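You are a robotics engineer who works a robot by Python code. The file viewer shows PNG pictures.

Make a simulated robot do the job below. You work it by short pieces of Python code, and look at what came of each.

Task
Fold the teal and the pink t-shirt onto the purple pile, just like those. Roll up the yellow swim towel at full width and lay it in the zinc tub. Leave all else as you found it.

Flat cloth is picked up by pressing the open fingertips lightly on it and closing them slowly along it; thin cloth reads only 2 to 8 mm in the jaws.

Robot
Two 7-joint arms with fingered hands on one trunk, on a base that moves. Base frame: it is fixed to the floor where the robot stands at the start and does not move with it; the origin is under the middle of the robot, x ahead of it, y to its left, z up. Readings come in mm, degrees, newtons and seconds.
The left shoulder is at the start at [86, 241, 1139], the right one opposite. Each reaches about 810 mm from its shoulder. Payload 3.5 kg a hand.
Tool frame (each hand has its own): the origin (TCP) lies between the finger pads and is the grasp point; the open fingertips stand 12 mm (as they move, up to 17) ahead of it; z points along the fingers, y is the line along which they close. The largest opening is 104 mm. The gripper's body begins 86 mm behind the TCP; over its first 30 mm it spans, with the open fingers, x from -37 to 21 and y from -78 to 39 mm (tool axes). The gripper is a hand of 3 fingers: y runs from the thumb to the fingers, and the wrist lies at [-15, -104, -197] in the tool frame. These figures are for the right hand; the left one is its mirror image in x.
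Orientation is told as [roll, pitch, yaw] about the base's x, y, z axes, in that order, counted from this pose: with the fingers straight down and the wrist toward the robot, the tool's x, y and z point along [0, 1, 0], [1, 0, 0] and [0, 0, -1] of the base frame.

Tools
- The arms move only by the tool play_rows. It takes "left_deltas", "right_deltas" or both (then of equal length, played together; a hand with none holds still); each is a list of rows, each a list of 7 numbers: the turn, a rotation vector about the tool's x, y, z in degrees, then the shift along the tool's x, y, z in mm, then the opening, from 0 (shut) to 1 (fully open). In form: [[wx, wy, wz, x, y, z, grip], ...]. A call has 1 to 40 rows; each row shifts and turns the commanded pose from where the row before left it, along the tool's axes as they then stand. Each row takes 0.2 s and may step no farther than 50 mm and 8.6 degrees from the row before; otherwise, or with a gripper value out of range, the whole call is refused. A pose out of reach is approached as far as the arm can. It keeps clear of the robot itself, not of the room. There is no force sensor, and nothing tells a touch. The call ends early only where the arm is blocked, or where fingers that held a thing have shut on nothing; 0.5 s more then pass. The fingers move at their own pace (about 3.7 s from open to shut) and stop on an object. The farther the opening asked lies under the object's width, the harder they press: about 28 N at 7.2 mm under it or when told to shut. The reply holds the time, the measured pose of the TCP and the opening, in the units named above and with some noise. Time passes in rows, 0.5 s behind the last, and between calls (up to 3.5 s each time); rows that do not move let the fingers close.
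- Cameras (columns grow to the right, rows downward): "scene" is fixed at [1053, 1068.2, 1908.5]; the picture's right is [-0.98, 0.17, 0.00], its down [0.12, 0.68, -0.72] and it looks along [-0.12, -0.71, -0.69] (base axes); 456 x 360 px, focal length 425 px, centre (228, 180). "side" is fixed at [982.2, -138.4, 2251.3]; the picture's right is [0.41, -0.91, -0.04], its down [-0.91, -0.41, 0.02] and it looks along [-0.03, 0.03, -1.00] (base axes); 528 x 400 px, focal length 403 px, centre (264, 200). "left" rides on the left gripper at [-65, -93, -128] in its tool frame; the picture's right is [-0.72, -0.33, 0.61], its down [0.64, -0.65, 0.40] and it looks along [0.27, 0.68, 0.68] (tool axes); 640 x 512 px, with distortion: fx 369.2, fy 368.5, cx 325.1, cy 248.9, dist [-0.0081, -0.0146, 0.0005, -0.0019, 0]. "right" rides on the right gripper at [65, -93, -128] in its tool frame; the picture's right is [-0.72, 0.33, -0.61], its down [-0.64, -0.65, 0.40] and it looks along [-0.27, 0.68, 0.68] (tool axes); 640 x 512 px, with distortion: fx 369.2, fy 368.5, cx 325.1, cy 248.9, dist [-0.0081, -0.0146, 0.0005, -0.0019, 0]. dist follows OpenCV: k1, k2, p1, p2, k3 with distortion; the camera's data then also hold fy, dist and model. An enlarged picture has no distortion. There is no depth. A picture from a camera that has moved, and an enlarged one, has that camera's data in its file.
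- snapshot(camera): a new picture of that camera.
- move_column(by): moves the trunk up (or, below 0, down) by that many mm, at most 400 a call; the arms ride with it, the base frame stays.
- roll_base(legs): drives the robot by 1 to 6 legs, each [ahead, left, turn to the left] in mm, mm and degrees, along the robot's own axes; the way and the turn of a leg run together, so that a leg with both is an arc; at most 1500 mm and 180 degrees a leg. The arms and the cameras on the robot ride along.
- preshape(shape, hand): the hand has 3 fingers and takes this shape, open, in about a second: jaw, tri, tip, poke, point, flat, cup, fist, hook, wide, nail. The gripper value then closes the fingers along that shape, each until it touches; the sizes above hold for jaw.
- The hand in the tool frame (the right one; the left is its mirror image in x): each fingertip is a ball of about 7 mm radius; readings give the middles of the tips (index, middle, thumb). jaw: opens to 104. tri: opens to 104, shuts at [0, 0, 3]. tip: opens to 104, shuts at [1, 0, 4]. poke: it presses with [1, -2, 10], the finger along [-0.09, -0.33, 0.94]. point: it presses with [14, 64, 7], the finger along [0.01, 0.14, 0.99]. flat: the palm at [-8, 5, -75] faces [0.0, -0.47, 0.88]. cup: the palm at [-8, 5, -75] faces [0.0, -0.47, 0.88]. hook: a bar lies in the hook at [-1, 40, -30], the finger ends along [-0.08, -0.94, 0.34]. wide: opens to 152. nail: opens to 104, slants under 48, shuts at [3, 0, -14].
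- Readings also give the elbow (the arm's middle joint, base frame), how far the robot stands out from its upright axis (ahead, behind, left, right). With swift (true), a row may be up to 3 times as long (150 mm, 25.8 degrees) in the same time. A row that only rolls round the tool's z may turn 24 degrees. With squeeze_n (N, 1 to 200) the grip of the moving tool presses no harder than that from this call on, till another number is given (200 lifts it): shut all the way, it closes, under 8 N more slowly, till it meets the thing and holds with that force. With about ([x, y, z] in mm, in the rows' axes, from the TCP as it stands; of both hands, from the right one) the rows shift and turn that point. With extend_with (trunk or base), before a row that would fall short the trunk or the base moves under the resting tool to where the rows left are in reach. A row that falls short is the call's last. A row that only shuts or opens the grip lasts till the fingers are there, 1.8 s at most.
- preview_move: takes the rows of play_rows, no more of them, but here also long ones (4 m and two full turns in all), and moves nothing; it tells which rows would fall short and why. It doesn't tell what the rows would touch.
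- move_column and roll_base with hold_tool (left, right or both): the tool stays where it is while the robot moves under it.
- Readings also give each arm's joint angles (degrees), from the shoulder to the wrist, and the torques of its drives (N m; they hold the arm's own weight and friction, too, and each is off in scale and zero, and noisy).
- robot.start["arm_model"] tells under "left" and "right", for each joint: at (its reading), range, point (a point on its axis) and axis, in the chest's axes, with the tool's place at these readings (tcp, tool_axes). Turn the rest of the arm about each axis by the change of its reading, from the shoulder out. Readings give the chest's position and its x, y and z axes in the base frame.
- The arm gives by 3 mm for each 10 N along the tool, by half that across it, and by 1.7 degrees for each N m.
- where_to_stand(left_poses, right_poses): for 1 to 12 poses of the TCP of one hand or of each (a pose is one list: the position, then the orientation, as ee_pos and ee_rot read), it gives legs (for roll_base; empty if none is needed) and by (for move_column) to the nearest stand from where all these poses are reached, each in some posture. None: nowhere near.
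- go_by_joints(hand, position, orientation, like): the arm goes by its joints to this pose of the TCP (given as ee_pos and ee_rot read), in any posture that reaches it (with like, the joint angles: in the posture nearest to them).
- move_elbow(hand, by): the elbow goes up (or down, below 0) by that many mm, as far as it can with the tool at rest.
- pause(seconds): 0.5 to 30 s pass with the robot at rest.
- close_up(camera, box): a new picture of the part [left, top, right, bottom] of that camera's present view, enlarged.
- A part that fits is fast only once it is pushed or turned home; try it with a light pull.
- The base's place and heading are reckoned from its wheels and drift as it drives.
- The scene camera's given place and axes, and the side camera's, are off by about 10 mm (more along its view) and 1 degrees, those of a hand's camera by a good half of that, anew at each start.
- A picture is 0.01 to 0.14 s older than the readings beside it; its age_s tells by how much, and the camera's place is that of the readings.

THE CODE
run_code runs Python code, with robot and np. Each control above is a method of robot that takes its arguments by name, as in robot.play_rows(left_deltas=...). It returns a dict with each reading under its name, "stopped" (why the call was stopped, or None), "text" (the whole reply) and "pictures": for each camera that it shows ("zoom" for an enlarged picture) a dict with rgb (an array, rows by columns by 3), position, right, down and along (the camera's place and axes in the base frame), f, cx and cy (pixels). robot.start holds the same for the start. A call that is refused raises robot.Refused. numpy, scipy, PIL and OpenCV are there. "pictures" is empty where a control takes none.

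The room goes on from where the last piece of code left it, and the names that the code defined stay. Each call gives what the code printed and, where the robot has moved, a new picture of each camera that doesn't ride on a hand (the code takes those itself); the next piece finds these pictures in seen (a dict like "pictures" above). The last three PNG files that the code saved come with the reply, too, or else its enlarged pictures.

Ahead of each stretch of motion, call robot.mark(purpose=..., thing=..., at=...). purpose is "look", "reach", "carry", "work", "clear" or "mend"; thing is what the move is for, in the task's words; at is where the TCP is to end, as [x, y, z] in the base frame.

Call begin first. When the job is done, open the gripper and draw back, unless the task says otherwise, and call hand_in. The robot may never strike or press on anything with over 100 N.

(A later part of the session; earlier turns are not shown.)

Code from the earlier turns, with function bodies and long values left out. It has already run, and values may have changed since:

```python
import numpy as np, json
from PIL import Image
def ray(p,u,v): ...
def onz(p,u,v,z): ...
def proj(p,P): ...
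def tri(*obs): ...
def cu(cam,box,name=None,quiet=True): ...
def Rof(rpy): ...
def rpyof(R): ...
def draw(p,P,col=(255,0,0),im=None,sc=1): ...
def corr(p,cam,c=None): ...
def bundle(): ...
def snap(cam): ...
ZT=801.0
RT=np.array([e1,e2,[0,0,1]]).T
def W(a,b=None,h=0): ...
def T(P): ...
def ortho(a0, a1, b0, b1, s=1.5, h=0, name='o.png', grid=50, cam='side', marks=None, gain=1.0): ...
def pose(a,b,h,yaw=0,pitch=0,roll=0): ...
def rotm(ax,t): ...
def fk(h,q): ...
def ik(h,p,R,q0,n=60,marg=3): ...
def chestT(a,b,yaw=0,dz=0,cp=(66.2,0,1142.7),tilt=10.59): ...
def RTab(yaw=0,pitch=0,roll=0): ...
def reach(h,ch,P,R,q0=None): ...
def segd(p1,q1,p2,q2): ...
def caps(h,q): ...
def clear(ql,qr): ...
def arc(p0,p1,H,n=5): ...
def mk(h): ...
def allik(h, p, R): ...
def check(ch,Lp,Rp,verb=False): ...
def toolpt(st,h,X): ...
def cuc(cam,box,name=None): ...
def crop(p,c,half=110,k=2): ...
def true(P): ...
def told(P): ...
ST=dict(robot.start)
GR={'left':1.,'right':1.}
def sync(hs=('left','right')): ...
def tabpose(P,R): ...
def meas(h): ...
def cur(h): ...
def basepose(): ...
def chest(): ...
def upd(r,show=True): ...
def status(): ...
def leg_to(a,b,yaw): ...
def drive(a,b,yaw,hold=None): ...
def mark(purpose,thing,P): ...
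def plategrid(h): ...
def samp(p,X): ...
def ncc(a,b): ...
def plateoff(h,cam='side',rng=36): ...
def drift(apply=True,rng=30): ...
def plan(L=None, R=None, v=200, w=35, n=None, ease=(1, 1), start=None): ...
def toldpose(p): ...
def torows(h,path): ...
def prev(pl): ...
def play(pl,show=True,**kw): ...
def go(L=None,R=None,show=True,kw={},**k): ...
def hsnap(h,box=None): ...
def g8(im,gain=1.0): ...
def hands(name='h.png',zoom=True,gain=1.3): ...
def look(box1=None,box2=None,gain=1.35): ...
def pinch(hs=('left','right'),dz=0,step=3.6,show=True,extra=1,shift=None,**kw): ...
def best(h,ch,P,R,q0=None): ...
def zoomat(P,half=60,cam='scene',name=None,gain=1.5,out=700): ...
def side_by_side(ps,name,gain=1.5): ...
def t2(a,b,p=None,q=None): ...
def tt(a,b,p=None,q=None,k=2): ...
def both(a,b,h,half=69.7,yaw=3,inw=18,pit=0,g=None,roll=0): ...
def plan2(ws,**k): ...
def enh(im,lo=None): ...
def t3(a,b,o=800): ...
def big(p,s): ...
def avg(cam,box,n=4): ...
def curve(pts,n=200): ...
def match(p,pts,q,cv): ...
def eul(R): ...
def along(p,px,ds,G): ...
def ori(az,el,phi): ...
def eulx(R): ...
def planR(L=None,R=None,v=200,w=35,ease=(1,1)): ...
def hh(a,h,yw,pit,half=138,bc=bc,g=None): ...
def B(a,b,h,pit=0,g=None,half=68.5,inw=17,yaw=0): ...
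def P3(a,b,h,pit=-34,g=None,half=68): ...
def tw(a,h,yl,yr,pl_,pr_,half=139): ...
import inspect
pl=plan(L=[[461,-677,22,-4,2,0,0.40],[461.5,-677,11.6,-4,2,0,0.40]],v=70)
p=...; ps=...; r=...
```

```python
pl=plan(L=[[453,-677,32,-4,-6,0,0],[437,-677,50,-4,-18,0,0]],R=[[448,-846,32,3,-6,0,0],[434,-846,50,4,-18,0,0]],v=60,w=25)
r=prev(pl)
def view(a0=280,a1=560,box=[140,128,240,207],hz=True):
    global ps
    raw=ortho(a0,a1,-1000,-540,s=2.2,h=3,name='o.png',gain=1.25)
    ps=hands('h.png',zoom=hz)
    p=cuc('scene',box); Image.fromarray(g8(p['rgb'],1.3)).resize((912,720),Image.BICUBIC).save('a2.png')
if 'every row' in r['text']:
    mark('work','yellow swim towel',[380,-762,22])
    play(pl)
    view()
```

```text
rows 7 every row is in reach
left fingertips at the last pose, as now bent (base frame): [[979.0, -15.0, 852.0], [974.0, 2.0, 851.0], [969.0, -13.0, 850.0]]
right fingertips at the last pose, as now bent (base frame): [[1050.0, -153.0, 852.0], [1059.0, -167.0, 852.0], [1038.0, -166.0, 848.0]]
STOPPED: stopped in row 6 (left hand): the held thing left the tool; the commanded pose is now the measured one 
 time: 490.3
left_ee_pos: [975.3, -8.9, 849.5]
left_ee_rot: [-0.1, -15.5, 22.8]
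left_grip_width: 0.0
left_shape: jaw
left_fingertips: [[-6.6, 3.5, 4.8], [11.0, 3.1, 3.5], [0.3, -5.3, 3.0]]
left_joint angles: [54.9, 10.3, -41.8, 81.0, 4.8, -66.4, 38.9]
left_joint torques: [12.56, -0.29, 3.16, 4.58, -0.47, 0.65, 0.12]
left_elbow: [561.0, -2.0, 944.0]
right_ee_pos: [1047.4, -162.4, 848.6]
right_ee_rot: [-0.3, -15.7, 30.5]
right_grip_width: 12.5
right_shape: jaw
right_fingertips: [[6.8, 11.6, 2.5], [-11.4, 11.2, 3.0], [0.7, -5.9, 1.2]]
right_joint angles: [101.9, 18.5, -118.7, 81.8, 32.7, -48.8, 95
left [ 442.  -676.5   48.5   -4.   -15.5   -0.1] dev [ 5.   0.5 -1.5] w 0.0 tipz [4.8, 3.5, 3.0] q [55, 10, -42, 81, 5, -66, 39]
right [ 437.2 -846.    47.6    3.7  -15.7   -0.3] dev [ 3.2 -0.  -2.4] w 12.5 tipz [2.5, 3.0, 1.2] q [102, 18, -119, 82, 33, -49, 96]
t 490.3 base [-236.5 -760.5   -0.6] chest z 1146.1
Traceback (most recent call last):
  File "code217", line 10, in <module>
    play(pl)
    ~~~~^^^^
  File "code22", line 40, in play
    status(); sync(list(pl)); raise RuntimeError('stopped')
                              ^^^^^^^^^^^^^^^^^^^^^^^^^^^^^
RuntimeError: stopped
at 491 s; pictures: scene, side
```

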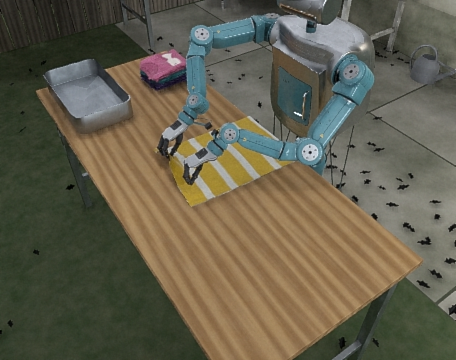

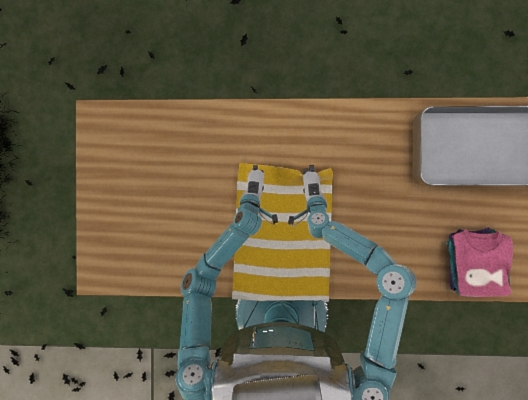

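```python
view()
print(GR)
```

```text
{'left': 0.0, 'right': 0.0}
at 496 s; pictures: o.png, h.png, a2.png
```

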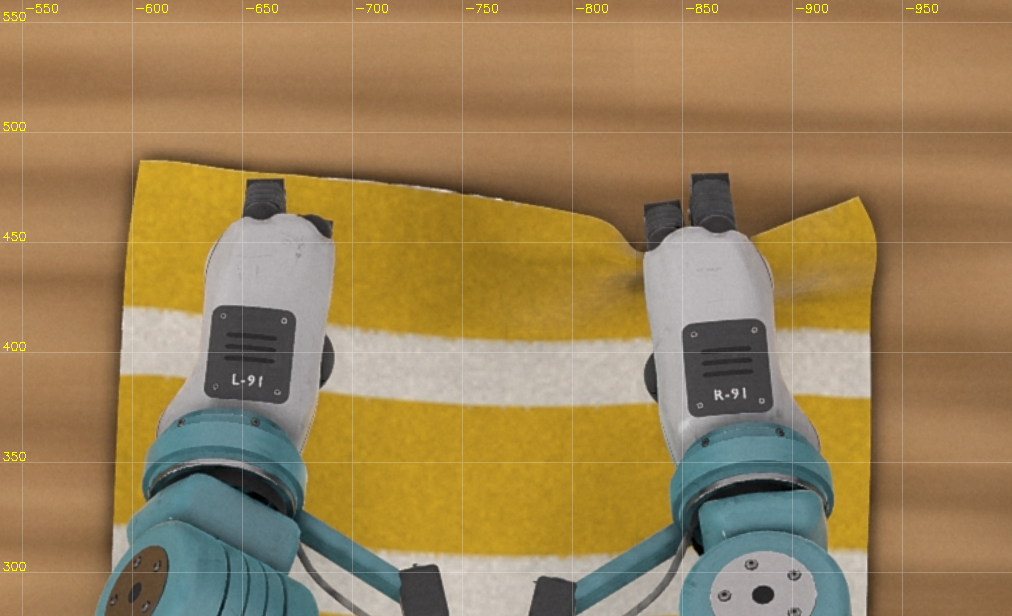

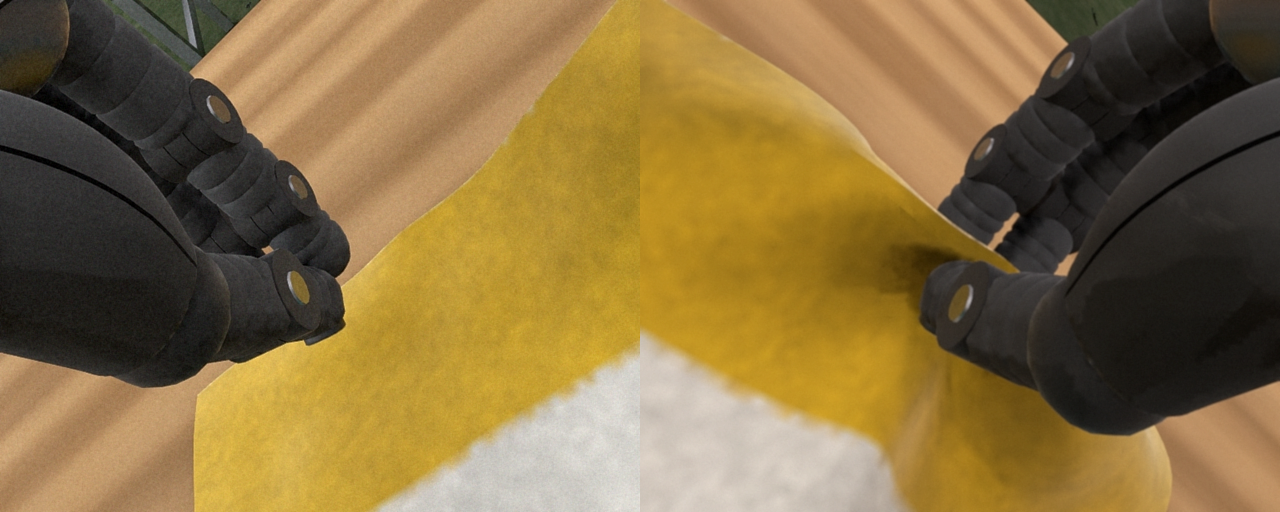

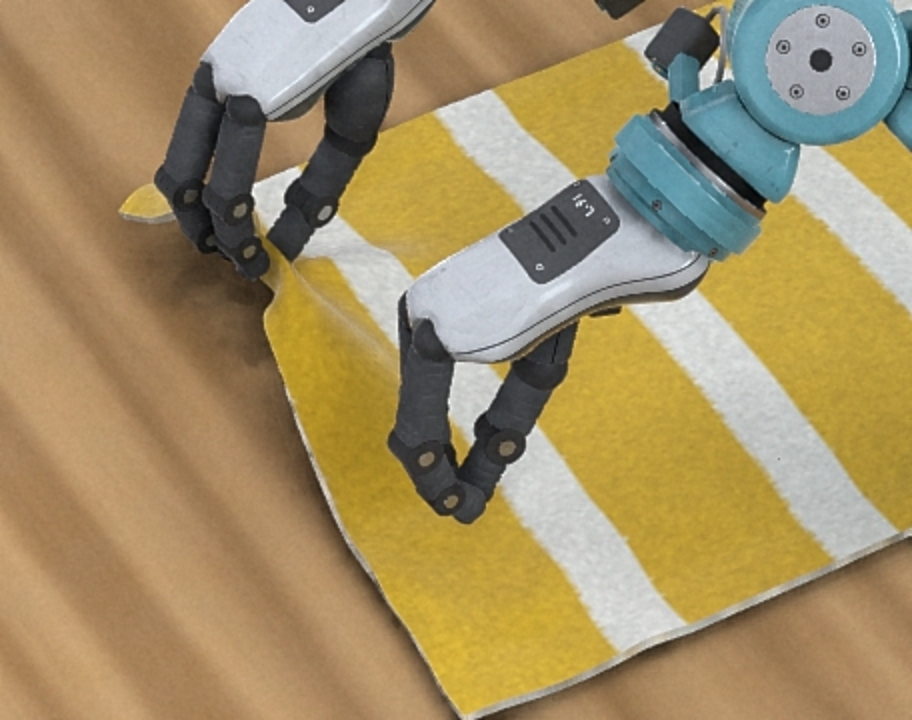

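```python
p=ps['left']
for uv in [(200,393),(345,283),(480,175)]:
    print(T(onz(p,*uv,ZT+5)))
pl=plan(L=[[455.5,-679,28,-5,-1,2,0.46],[456,-679,11.0,-5,0.3,2.5,0.48]],v=70)
r=prev(pl)
if 'every row' in r['text']:
    mark('mend','yellow swim towel',[456,-679,11])
    play(pl)
    ps=hands('h.png')
```

```text
[ 490.1 -604.5    5. ]
[ 484.  -665.7    5. ]
[ 480.8 -716.     5. ]
rows 12 every row is in reach
left fingertips at the last pose, as now bent (base frame): [[996.0, -10.0, 808.0], [988.0, 7.0, 808.0], [985.0, -7.0, 809.0]]
left [ 456.5 -679.1   12.6   -5.1    0.     2.5] dev [ 0.5 -0.1  1.6] w 48.6 tipz [3.9, 4.3, 2.8] q [66, 2, -41, 55, 15, -68, 29]
right [ 437.  -845.9   47.6    3.7  -15.7   -0.4] dev [-0.1  0.2  0. ] w 12.5 tipz [2.5, 3.0, 1.2] q [102, 18, -119, 82, 33, -49, 96]
t 501.3 base [-236.5 -760.5   -0.6] chest z 1146.2
at 501 s; pictures: scene, side, h.png
```

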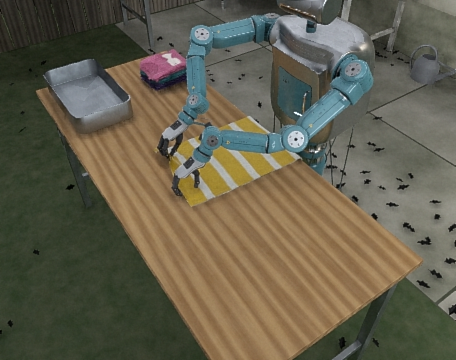

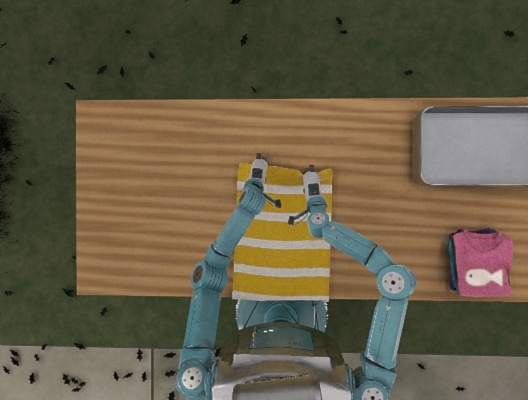

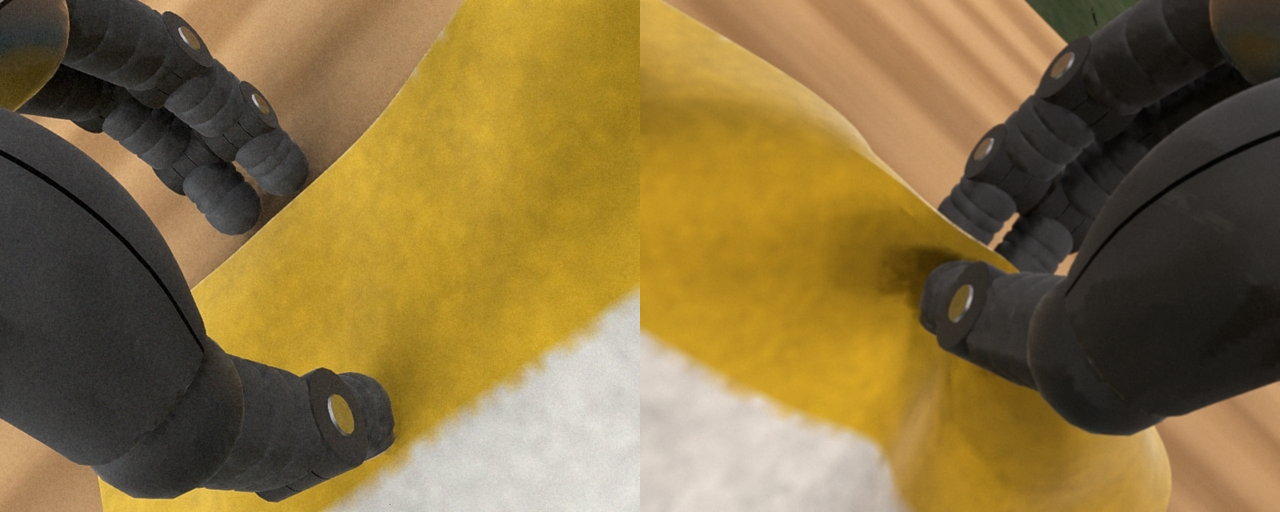

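```python
r=pinch(('left',),shift={'left':[-2,0,-0.4]},extra=1,squeeze_n=12)
view()
```

```text
left [ 453.6 -678.4   11.3   -5.1    0.2    2.5] dev [-0.4  0.6  0.7] w 11.8 tipz [2.9, 3.3, 1.0] q [65, 2, -41, 56, 15, -68, 29]
right [ 437.1 -845.8   47.6    3.7  -15.7   -0.4] dev [-0.1  0.3  0. ] w 12.5 tipz [2.5, 3.0, 1.2] q [102, 18, -119, 82, 33, -49, 96]
t 505.7 base [-236.5 -760.5   -0.6] chest z 1146.1
at 506 s; pictures: scene, side, o.png, h.png, a2.png
```

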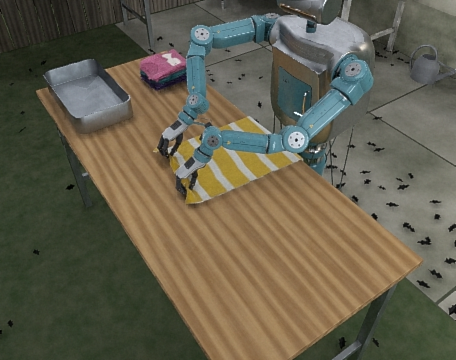

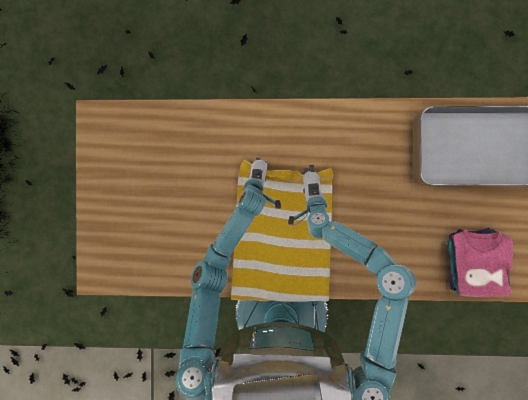

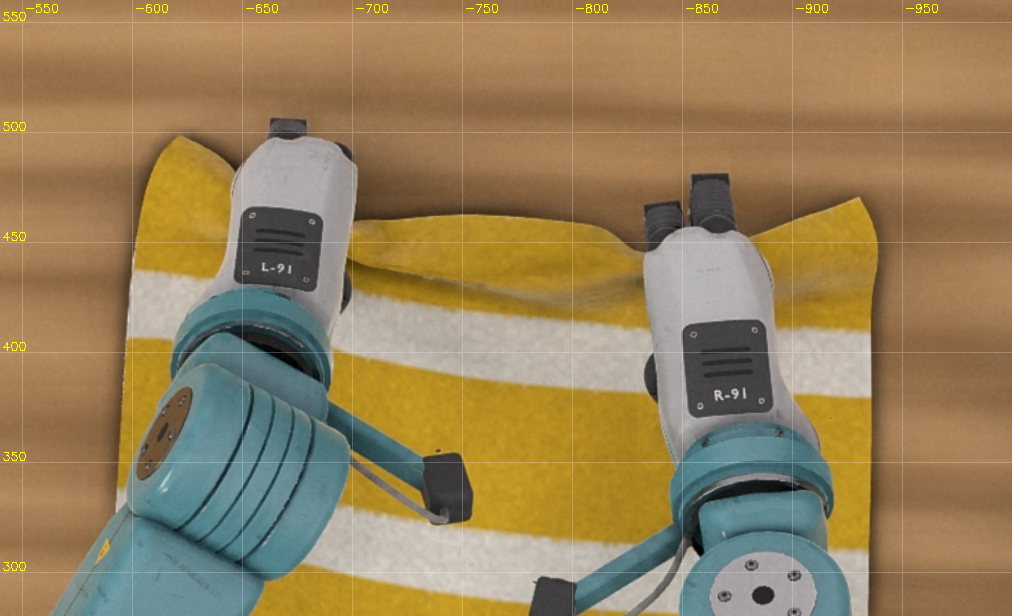

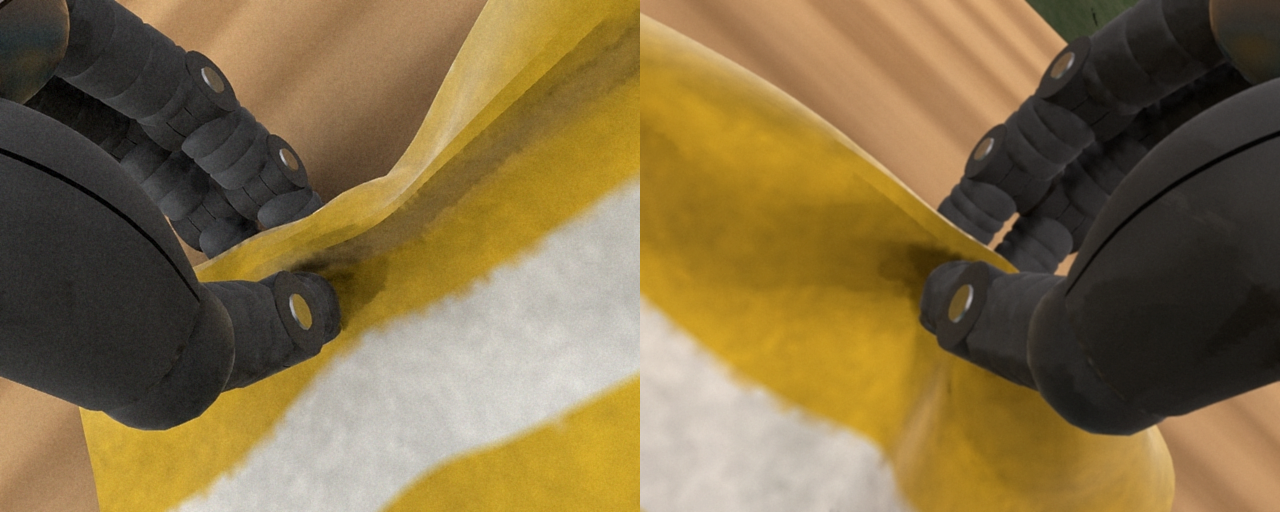

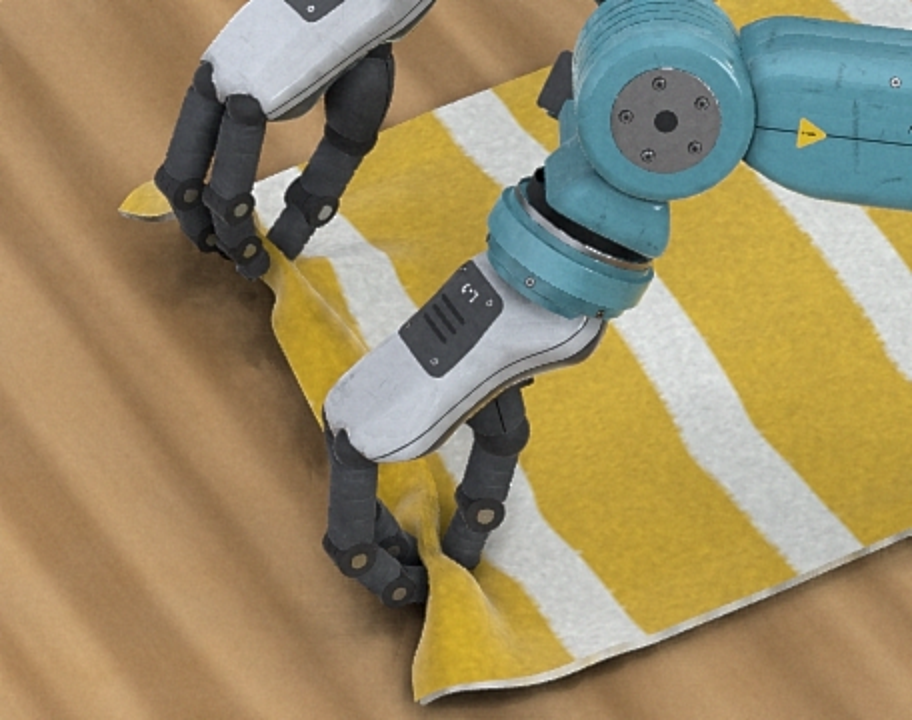

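```python
pl=plan(L=[[468,-678,24,-5,-14,1,0],[478,-677,30,-6,-24,0,0],[462,-677,42,-6,-30,0,0]],
        R=[[464,-846,44,4,-20,0,0],[484,-847,42,5,-25,0,0],[456,-847,58,6,-30,0,0]],v=60,w=25)
r=prev(pl)
if 'every row' in r['text']:
    mark('work','yellow swim towel',[410,-762,24])
    play(pl)
    view()
```

```text
rows 10 every row is in reach
left fingertips at the last pose, as now bent (base frame): [[1004.0, -3.0, 845.0], [1000.0, 14.0, 847.0], [988.0, -1.0, 839.0]]
right fingertips at the last pose, as now bent (base frame): [[1071.0, -143.0, 862.0], [1080.0, -158.0, 862.0], [1061.0, -156.0, 855.0]]
left [ 461.4 -676.7   42.7   -6.1  -29.8   -0.1] dev [-0.6  0.3  0.7] w 9.8 tipz [3.3, 2.8, 1.0] q [49, 12, -42, 81, -9, -49, 45]
right [ 456.3 -847.    58.5    5.7  -30.2   -0. ] dev [0.3 0.  0.5] w 9.9 tipz [3.1, 3.0, 0.4] q [96, 22, -116, 84, 7, -52, 108]
t 508.2 base [-236.5 -760.5   -0.6] chest z 1146.2
at 509 s; pictures: scene, side, o.png, h.png, a2.png
```

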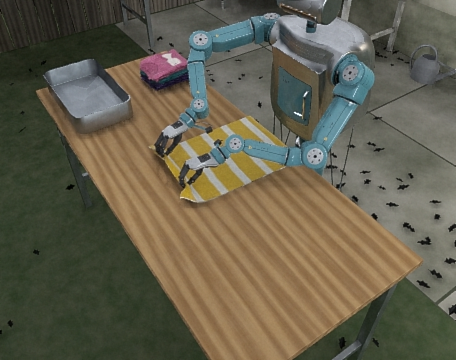

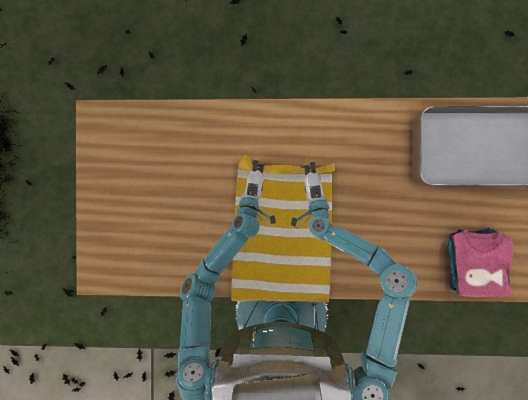

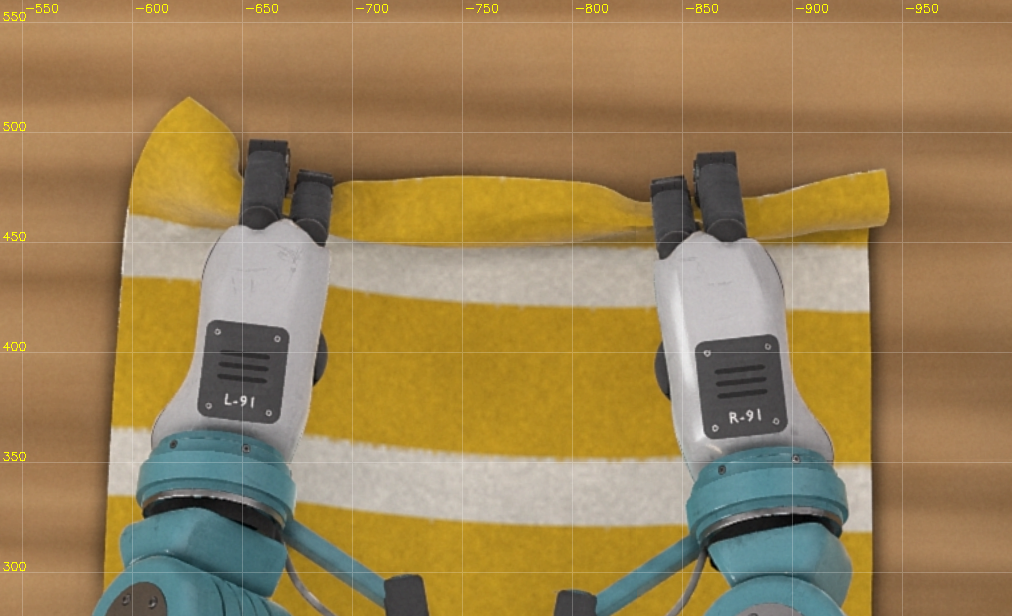

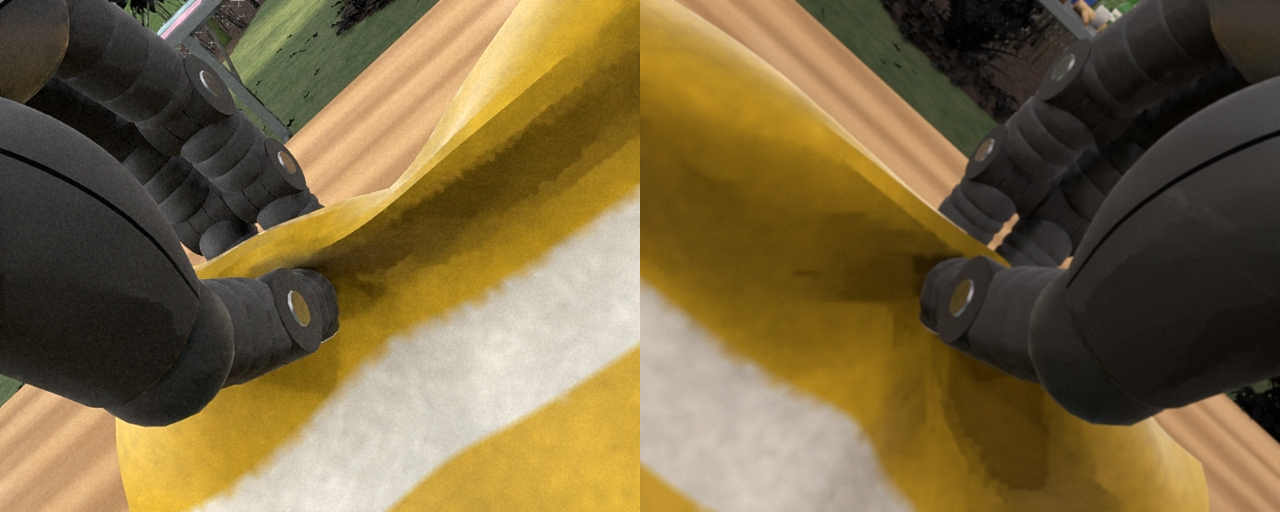

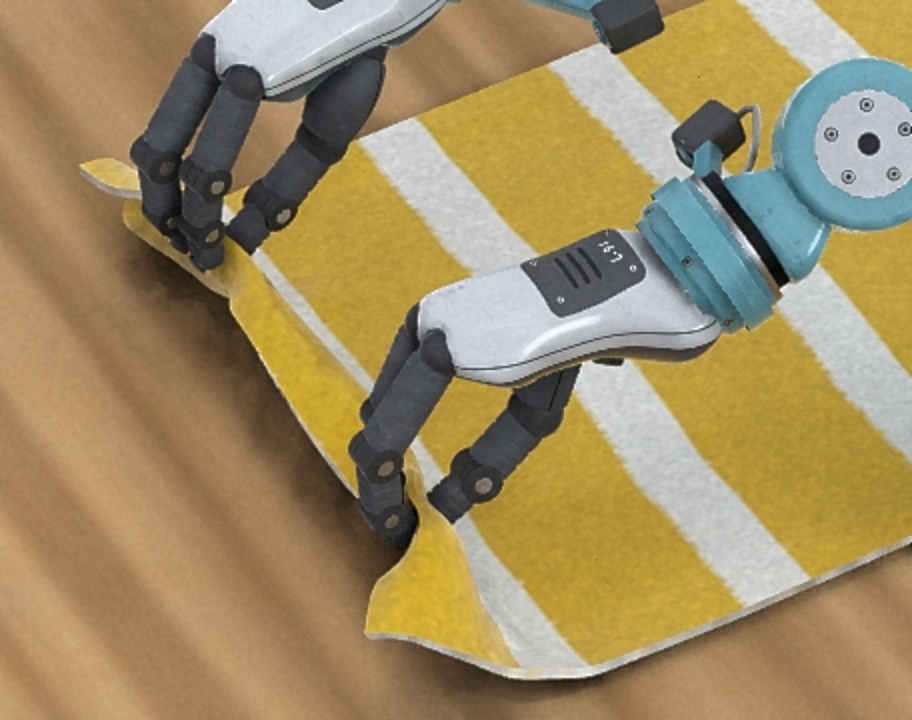

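```python
pl=plan(L=[[438,-677,44,-6,-35,0,0],[416,-677,26,-6,-38,0,0]],
        R=[[430,-847,52,6,-35,0,0],[408,-847,27,6,-38,0,0]],v=60,w=25)
r=prev(pl)
if 'every row' in r['text']:
    play(pl)
    view()
```

```text
rows 7 every row is in reach
left fingertips at the last pose, as now bent (base frame): [[963.0, -23.0, 831.0], [958.0, -7.0, 832.0], [947.0, -22.0, 822.0]]
right fingertips at the last pose, as now bent (base frame): [[1028.0, -166.0, 833.0], [1038.0, -179.0, 832.0], [1018.0, -178.0, 824.0]]
left [ 415.5 -676.7   26.7   -6.1  -38.1   -0.2] dev [-0.5  0.3  0.7] w 9.9 tipz [3.3, 2.7, 2.0] q [36, 13, -40, 92, -26, -44, 54]
right [ 408.7 -847.2   27.3    5.9  -37.8    0.2] dev [ 0.7 -0.2  0.3] w 9.4 tipz [4.0, 3.8, 0.4] q [88, 25, -117, 93, -12, -64, 118]
t 512.1 base [-236.5 -760.5   -0.6] chest z 1146.1
at 512 s; pictures: scene, side, o.png, h.png, a2.png
```

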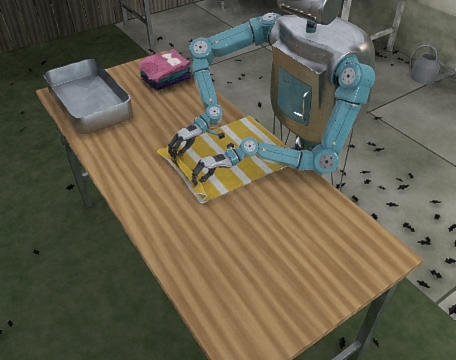

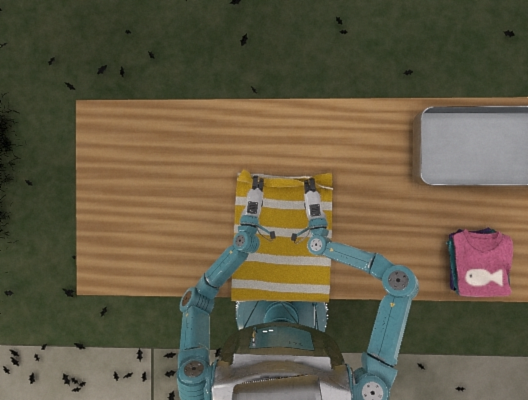

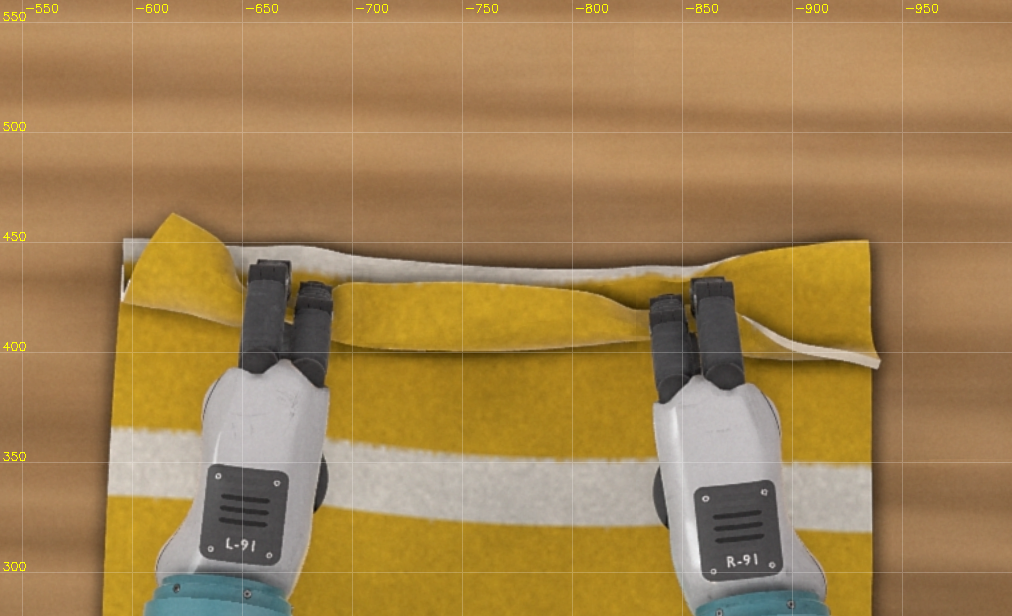

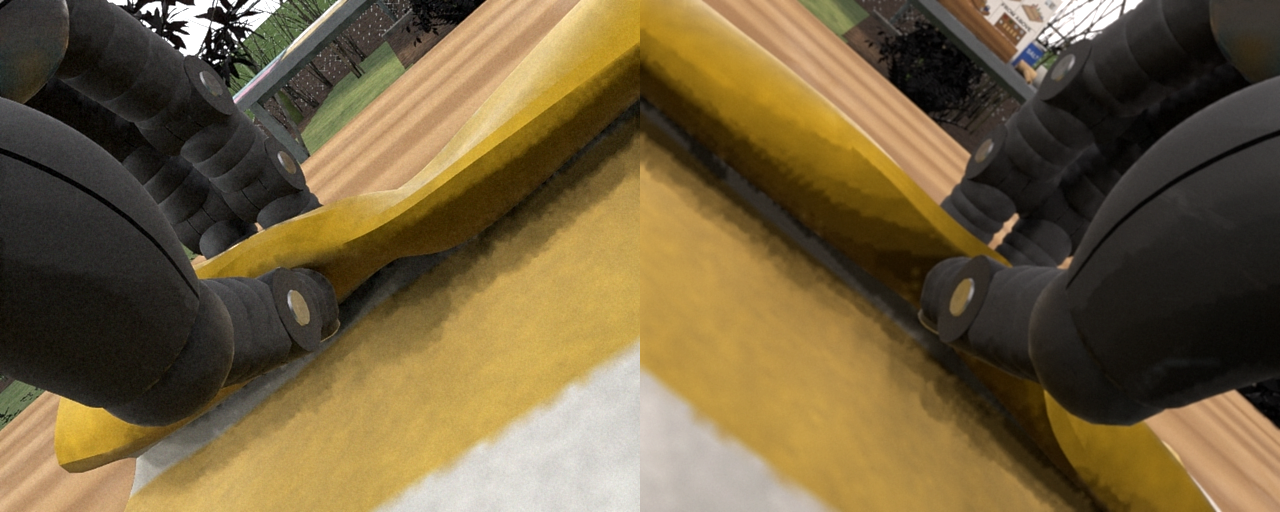

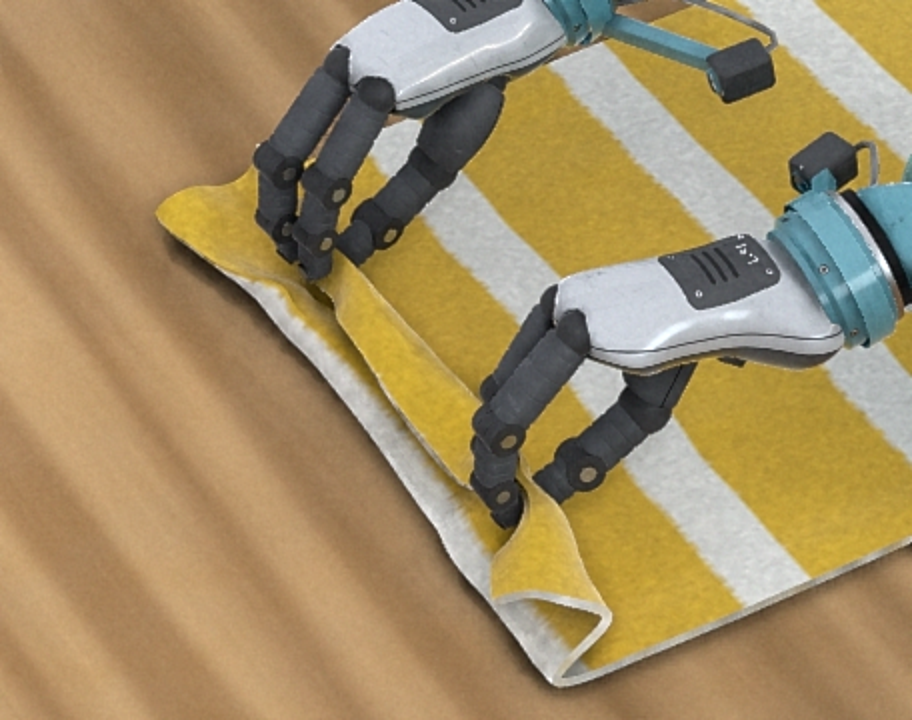

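```python
def TH(h,ta,b,th,pit,g,yaw=None,roll=0):
    # TCP waypoint from thumb-tip centre (ta,th)
    yaw=(-6 if h=='left' else 6) if yaw is None else yaw
    Rm=RTab(yaw,pit,roll); Rt=RT.T@Rm if Rm.shape==(3,3) else None
    off=np.array([0,-(g*104/2+7),2.])
    p=np.radians(pit); y=np.array([np.cos(p),-np.sin(p)]); z=np.array([-np.sin(p),-np.cos(p)])
    d=-(off[1]*y+off[2]*z)
    return [ta+d[0]*np.cos(np.radians(yaw)),b+d[0]*np.sin(np.radians(yaw)),th+d[1],yaw,pit,roll,g]
def tips(h):
    P,Rm=np.array(ST[h+'_ee_pos'],float),Rof(ST[h+'_ee_rot'])
    return np.round([T(P+Rm@np.array(t)) for t in ST[h+'_fingertips']],1)
print(tips('left'),tips('right'))
pl=plan(L=[TH('left',407.5,-676,18,-37,0.16),TH('left',407,-676,17.5,-28,0.45)],
        R=[TH('right',400.5,-848,19,-37,0.16),TH('right',401,-848,17.5,-28,0.45)],v=60,w=25)
print(np.round(pl['left'],1))
r=prev(pl)
```

```text
[[ 411.6 -644.6   30.5]
 [ 413.5 -627.8   31.9]
 [ 397.7 -637.5   20.9]] [[ 412.5 -801.    30.8]
 [ 415.  -817.8   30.9]
 [ 399.2 -809.2   24.2]]
[[ 416.1 -677.    26.3   -6.   -38.     0.     0. ]
 [ 416.5 -677.    27.    -6.   -37.8    0.     0.1]
 [ 417.3 -677.1   27.9   -6.   -37.5    0.     0.1]
 [ 418.4 -677.1   28.7   -6.   -37.     0.     0.2]
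 [ 419.7 -677.3   29.6   -6.   -36.4    0.     0.2]
 [ 421.5 -677.4   30.4   -6.   -35.4    0.     0.3]
 [ 423.7 -677.7   31.2   -6.   -34.     0.     0.3]
 [ 426.3 -678.    32.    -6.   -32.3    0.     0.4]
 [ 429.3 -678.3   32.7   -6.   -30.3    0.     0.4]
 [ 431.7 -678.6   33.3   -6.   -28.7    0.     0.4]
 [ 432.8 -678.7   33.5   -6.   -28.     0.     0.4]]
rows 11 every row is in reach
left fingertips at the last pose, as now bent (base frame): [[979.0, -17.0, 837.0], [975.0, -1.0, 838.0], [963.0, -16.0, 831.0]]
right fingertips at the last pose, as now bent (base frame): [[1044.0, -155.0, 837.0], [1054.0, -169.0, 836.0], [1034.0, -168.0, 831.0]]
at 512 s; pictures: scene, side
```

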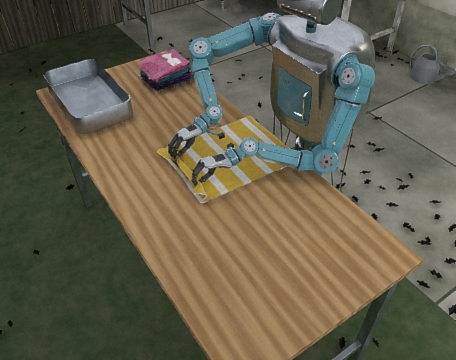

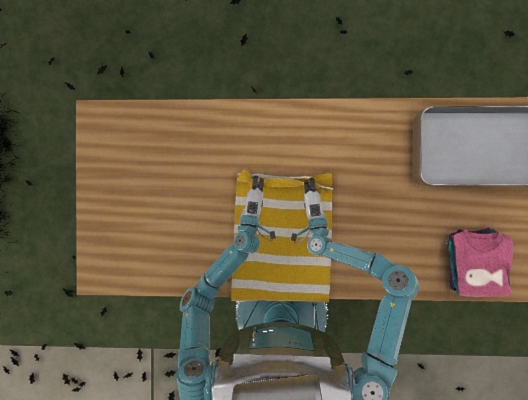

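```python
def tips(h):
    m=meas(h); Rm=RT.T@RTab(*m[3:6])
    return np.round([m[:3]+Rm@np.array(t) for t in ST[h+'_fingertips']],1)
print(ST['left_fingertips'],ST['right_fingertips'])
print(RT.T@RTab(0,0,0))
print(tips('left'),tips('right'))
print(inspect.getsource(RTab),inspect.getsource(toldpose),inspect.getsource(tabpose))
```

```text
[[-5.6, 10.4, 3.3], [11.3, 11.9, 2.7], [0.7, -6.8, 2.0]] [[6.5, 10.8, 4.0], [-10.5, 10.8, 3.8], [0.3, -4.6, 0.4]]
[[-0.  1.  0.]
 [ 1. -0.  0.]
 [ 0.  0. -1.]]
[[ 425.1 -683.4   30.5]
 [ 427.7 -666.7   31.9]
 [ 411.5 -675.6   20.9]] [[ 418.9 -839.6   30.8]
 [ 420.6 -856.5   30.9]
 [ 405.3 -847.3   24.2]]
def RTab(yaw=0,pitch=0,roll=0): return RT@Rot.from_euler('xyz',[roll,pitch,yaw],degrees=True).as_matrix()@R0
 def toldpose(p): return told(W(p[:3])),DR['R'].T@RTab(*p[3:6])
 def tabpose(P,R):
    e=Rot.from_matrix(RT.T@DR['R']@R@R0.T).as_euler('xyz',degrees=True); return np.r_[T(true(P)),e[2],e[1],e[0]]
at 512 s; pictures: none, as the robot has not moved
```

```python
def TH(h,ta,b,th,pit,g,yaw=None,roll=0):
    yaw=(-6 if h=='left' else 6) if yaw is None else yaw
    Rm=RT.T@RTab(yaw,pit,roll); off=np.array([0,-(5+55*g),2.2])
    P_=np.array([ta,b,th])-Rm@off
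    return [*P_,yaw,pit,roll,g]
pl=plan(L=[TH('left',410,-676,19.5,-37,0.16),TH('left',409,-676,18,-28,0.47)],
        R=[TH('right',404,-847.5,21.5,-37,0.16),TH('right',404,-847.5,18,-28,0.47)],v=60,w=25)
r=prev(pl)
if 'every row' in r['text']:
    play(pl); print(tips('left'),tips('right'))
    view()
```

```text
rows 11 every row is in reach
left fingertips at the last pose, as now bent (base frame): [[982.0, -16.0, 838.0], [977.0, 0.0, 839.0], [965.0, -15.0, 832.0]]
right fingertips at the last pose, as now bent (base frame): [[1047.0, -153.0, 838.0], [1056.0, -167.0, 837.0], [1037.0, -166.0, 832.0]]
left [ 434.3 -678.2   35.5   -6.   -28.    -0.1] dev [-0.8  0.5  1.1] w 48.2 tipz [4.1, 4.3, 3.2] q [45, 13, -41, 88, -9, -54, 44]
right [ 430.4 -844.3   35.1    5.9  -28.2   -0. ] dev [0.4 0.4 0.7] w 47.6 tipz [3.4, 3.9, 2.7] q [94, 22, -117, 88, 6, -55, 109]
Traceback (most recent call last):
  File "code225", line 10, in <module>
    play(pl); print(tips('left'),tips('right'))
    ~~~~^^^^
  File "code22", line 41, in play
    if show: status()
             ~~~~~~^^
  File "code20", line 27, in status
    print('t',ST['time'],'base',basepose(),'chest z',ST['chest position'][2])
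                                ~~~~~~~~^^
  File "code20", line 17, in basepose
    x,y,t=ST['robot x, y, heading']; p=T(true([x,y,ZT])); return np.array([p[0],p[1],t+np.degrees(np.arctan2(DR['R'][1,0],DR['R'][0,0]))-TH])
                                                                                     ~~~~~~~~~~~~~~~~~~~~~~~~~~~~~~~~~~~~~~~~~~~~~~~~~~~^~~
TypeError: unsupported operand type(s) for -: 'float' and 'function'
at 515 s; pictures: scene, side
```

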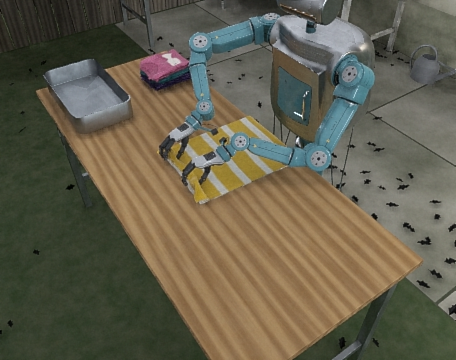

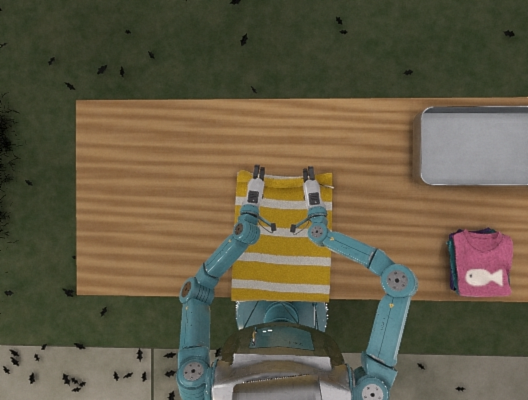

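```python
THB=TH
TH=float(np.degrees(np.arctan2(RT[1,0],RT[0,0]))); print(TH)
status(); print(tips('left'),tips('right'))
view()
```

```text
24.195295166939484
left [ 434.3 -678.2   35.5   -6.   -28.    -0.1] dev [-0.8  0.5  1.1] w 48.2 tipz [4.1, 4.3, 3.2] q [45, 13, -41, 88, -9, -54, 44]
right [ 430.4 -844.3   35.1    5.9  -28.2   -0. ] dev [0.4 0.4 0.7] w 47.6 tipz [3.4, 3.9, 2.7] q [94, 22, -117, 88, 6, -55, 109]
t 515.0 base [-236.5 -760.5   -0.6] chest z 1145.4
[[ 462.6 -686.4   46.3]
 [ 465.1 -670.    46.4]
 [ 408.  -675.5   17.8]] [[ 459.1 -835.5   47. ]
 [ 460.8 -851.8   46.5]
 [ 403.7 -846.7   17.6]]
at 515 s; pictures: o.png, h.png, a2.png
```

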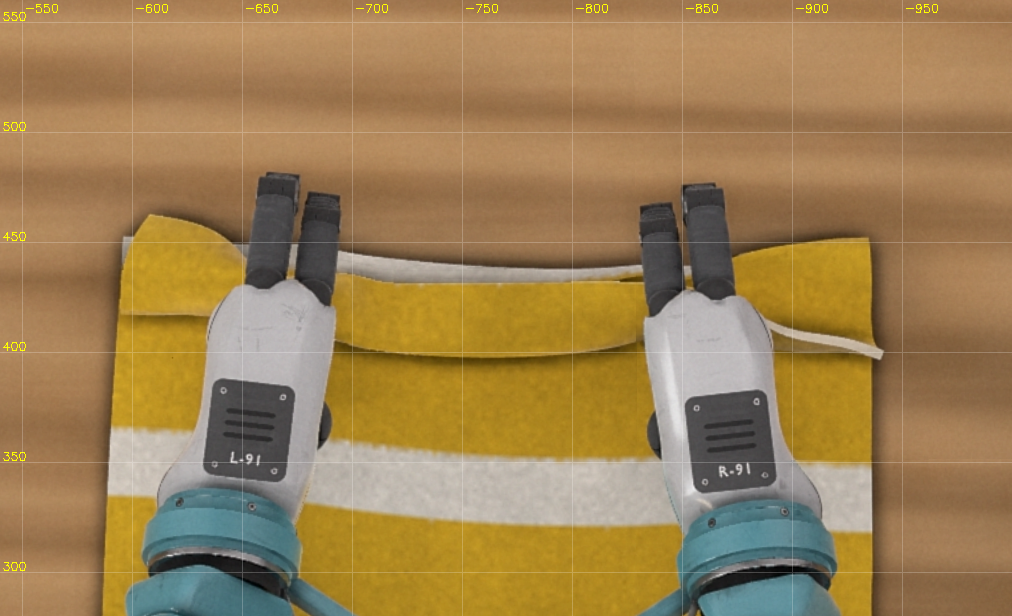

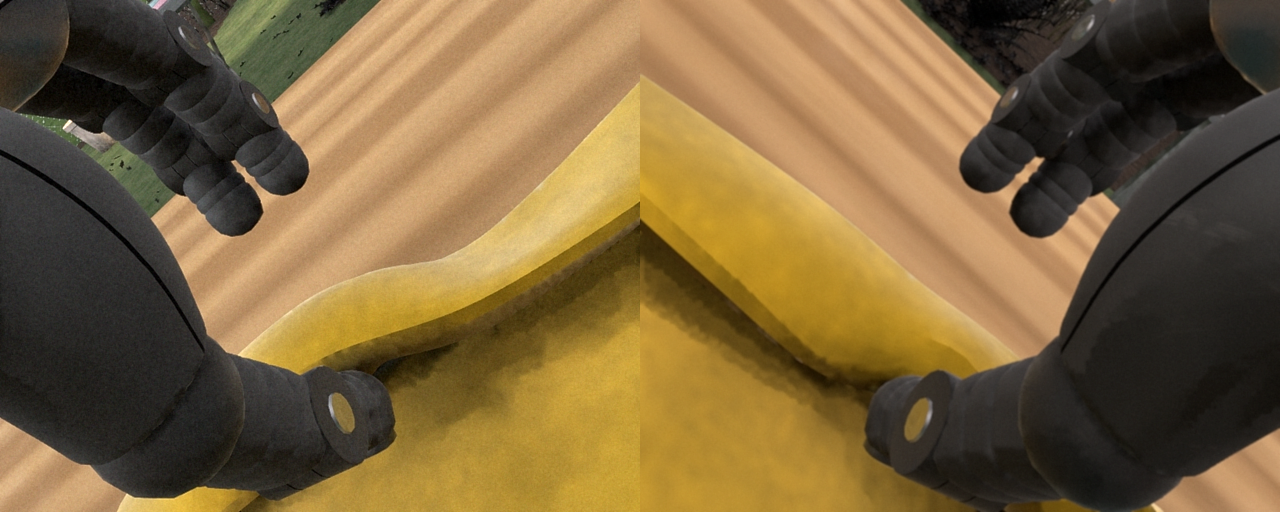

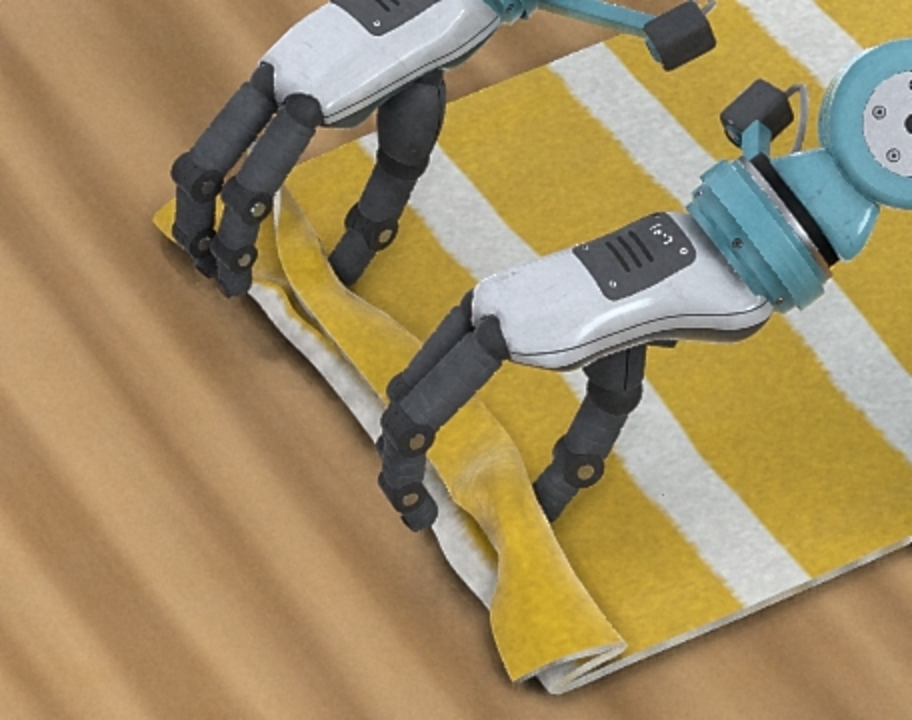

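```python
pl=plan(L=[THB('left',402,-675,14,-12,0.48),THB('left',401,-675,10.3,1.5,0.48,roll=1.5)],
        R=[THB('right',397,-847.5,14,-12,0.46),THB('right',395.5,-847.5,10.3,1.5,0.46)],v=60,w=25)
print(np.round(pl['left'][-1],1),np.round(pl['right'][-1],1))
r=prev(pl)
if 'every row' in r['text']:
    mark('work','yellow swim towel',[430,-762,12])
    play(pl); print(tips('left'),tips('right'))
    view()
```

```text
[ 432.3 -678.3   11.7   -6.     1.5    1.5    0.5] [ 425.7 -844.3   11.7    6.     1.5    0.     0.5]
rows 8 every row is in reach
left fingertips at the last pose, as now bent (base frame): [[998.0, -10.0, 808.0], [992.0, 6.0, 809.0], [937.0, -26.0, 811.0]]
right fingertips at the last pose, as now bent (base frame): [[1059.0, -144.0, 808.0], [1069.0, -159.0, 808.0], [1010.0, -183.0, 811.0]]
left [ 431.7 -678.    13.    -6.2    1.4    1.3] dev [-0.5  0.4  1.3] w 49.8 tipz [4.1, 3.8, 3.2] q [62, 5, -41, 65, 17, -73, 29]
right [ 425.6 -844.7   12.5    6.     1.4    0.2] dev [-0.  -0.4  0.8] w 47.9 tipz [3.4, 3.9, 2.7] q [101, 13, -119, 67, 66, -42, 67]
t 517.7 base [-236.5 -760.5   -0.6] chest z 1146.2
[[ 461.6 -686.3    8. ]
 [ 464.9 -670.2    8.7]
 [ 398.5 -673.7   10.6]] [[ 456.4 -835.6    8.3]
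 [ 457.8 -852.     7.8]
 [ 393.8 -847.6   10.6]]
at 518 s; pictures: scene, side, o.png, h.png, a2.png
```

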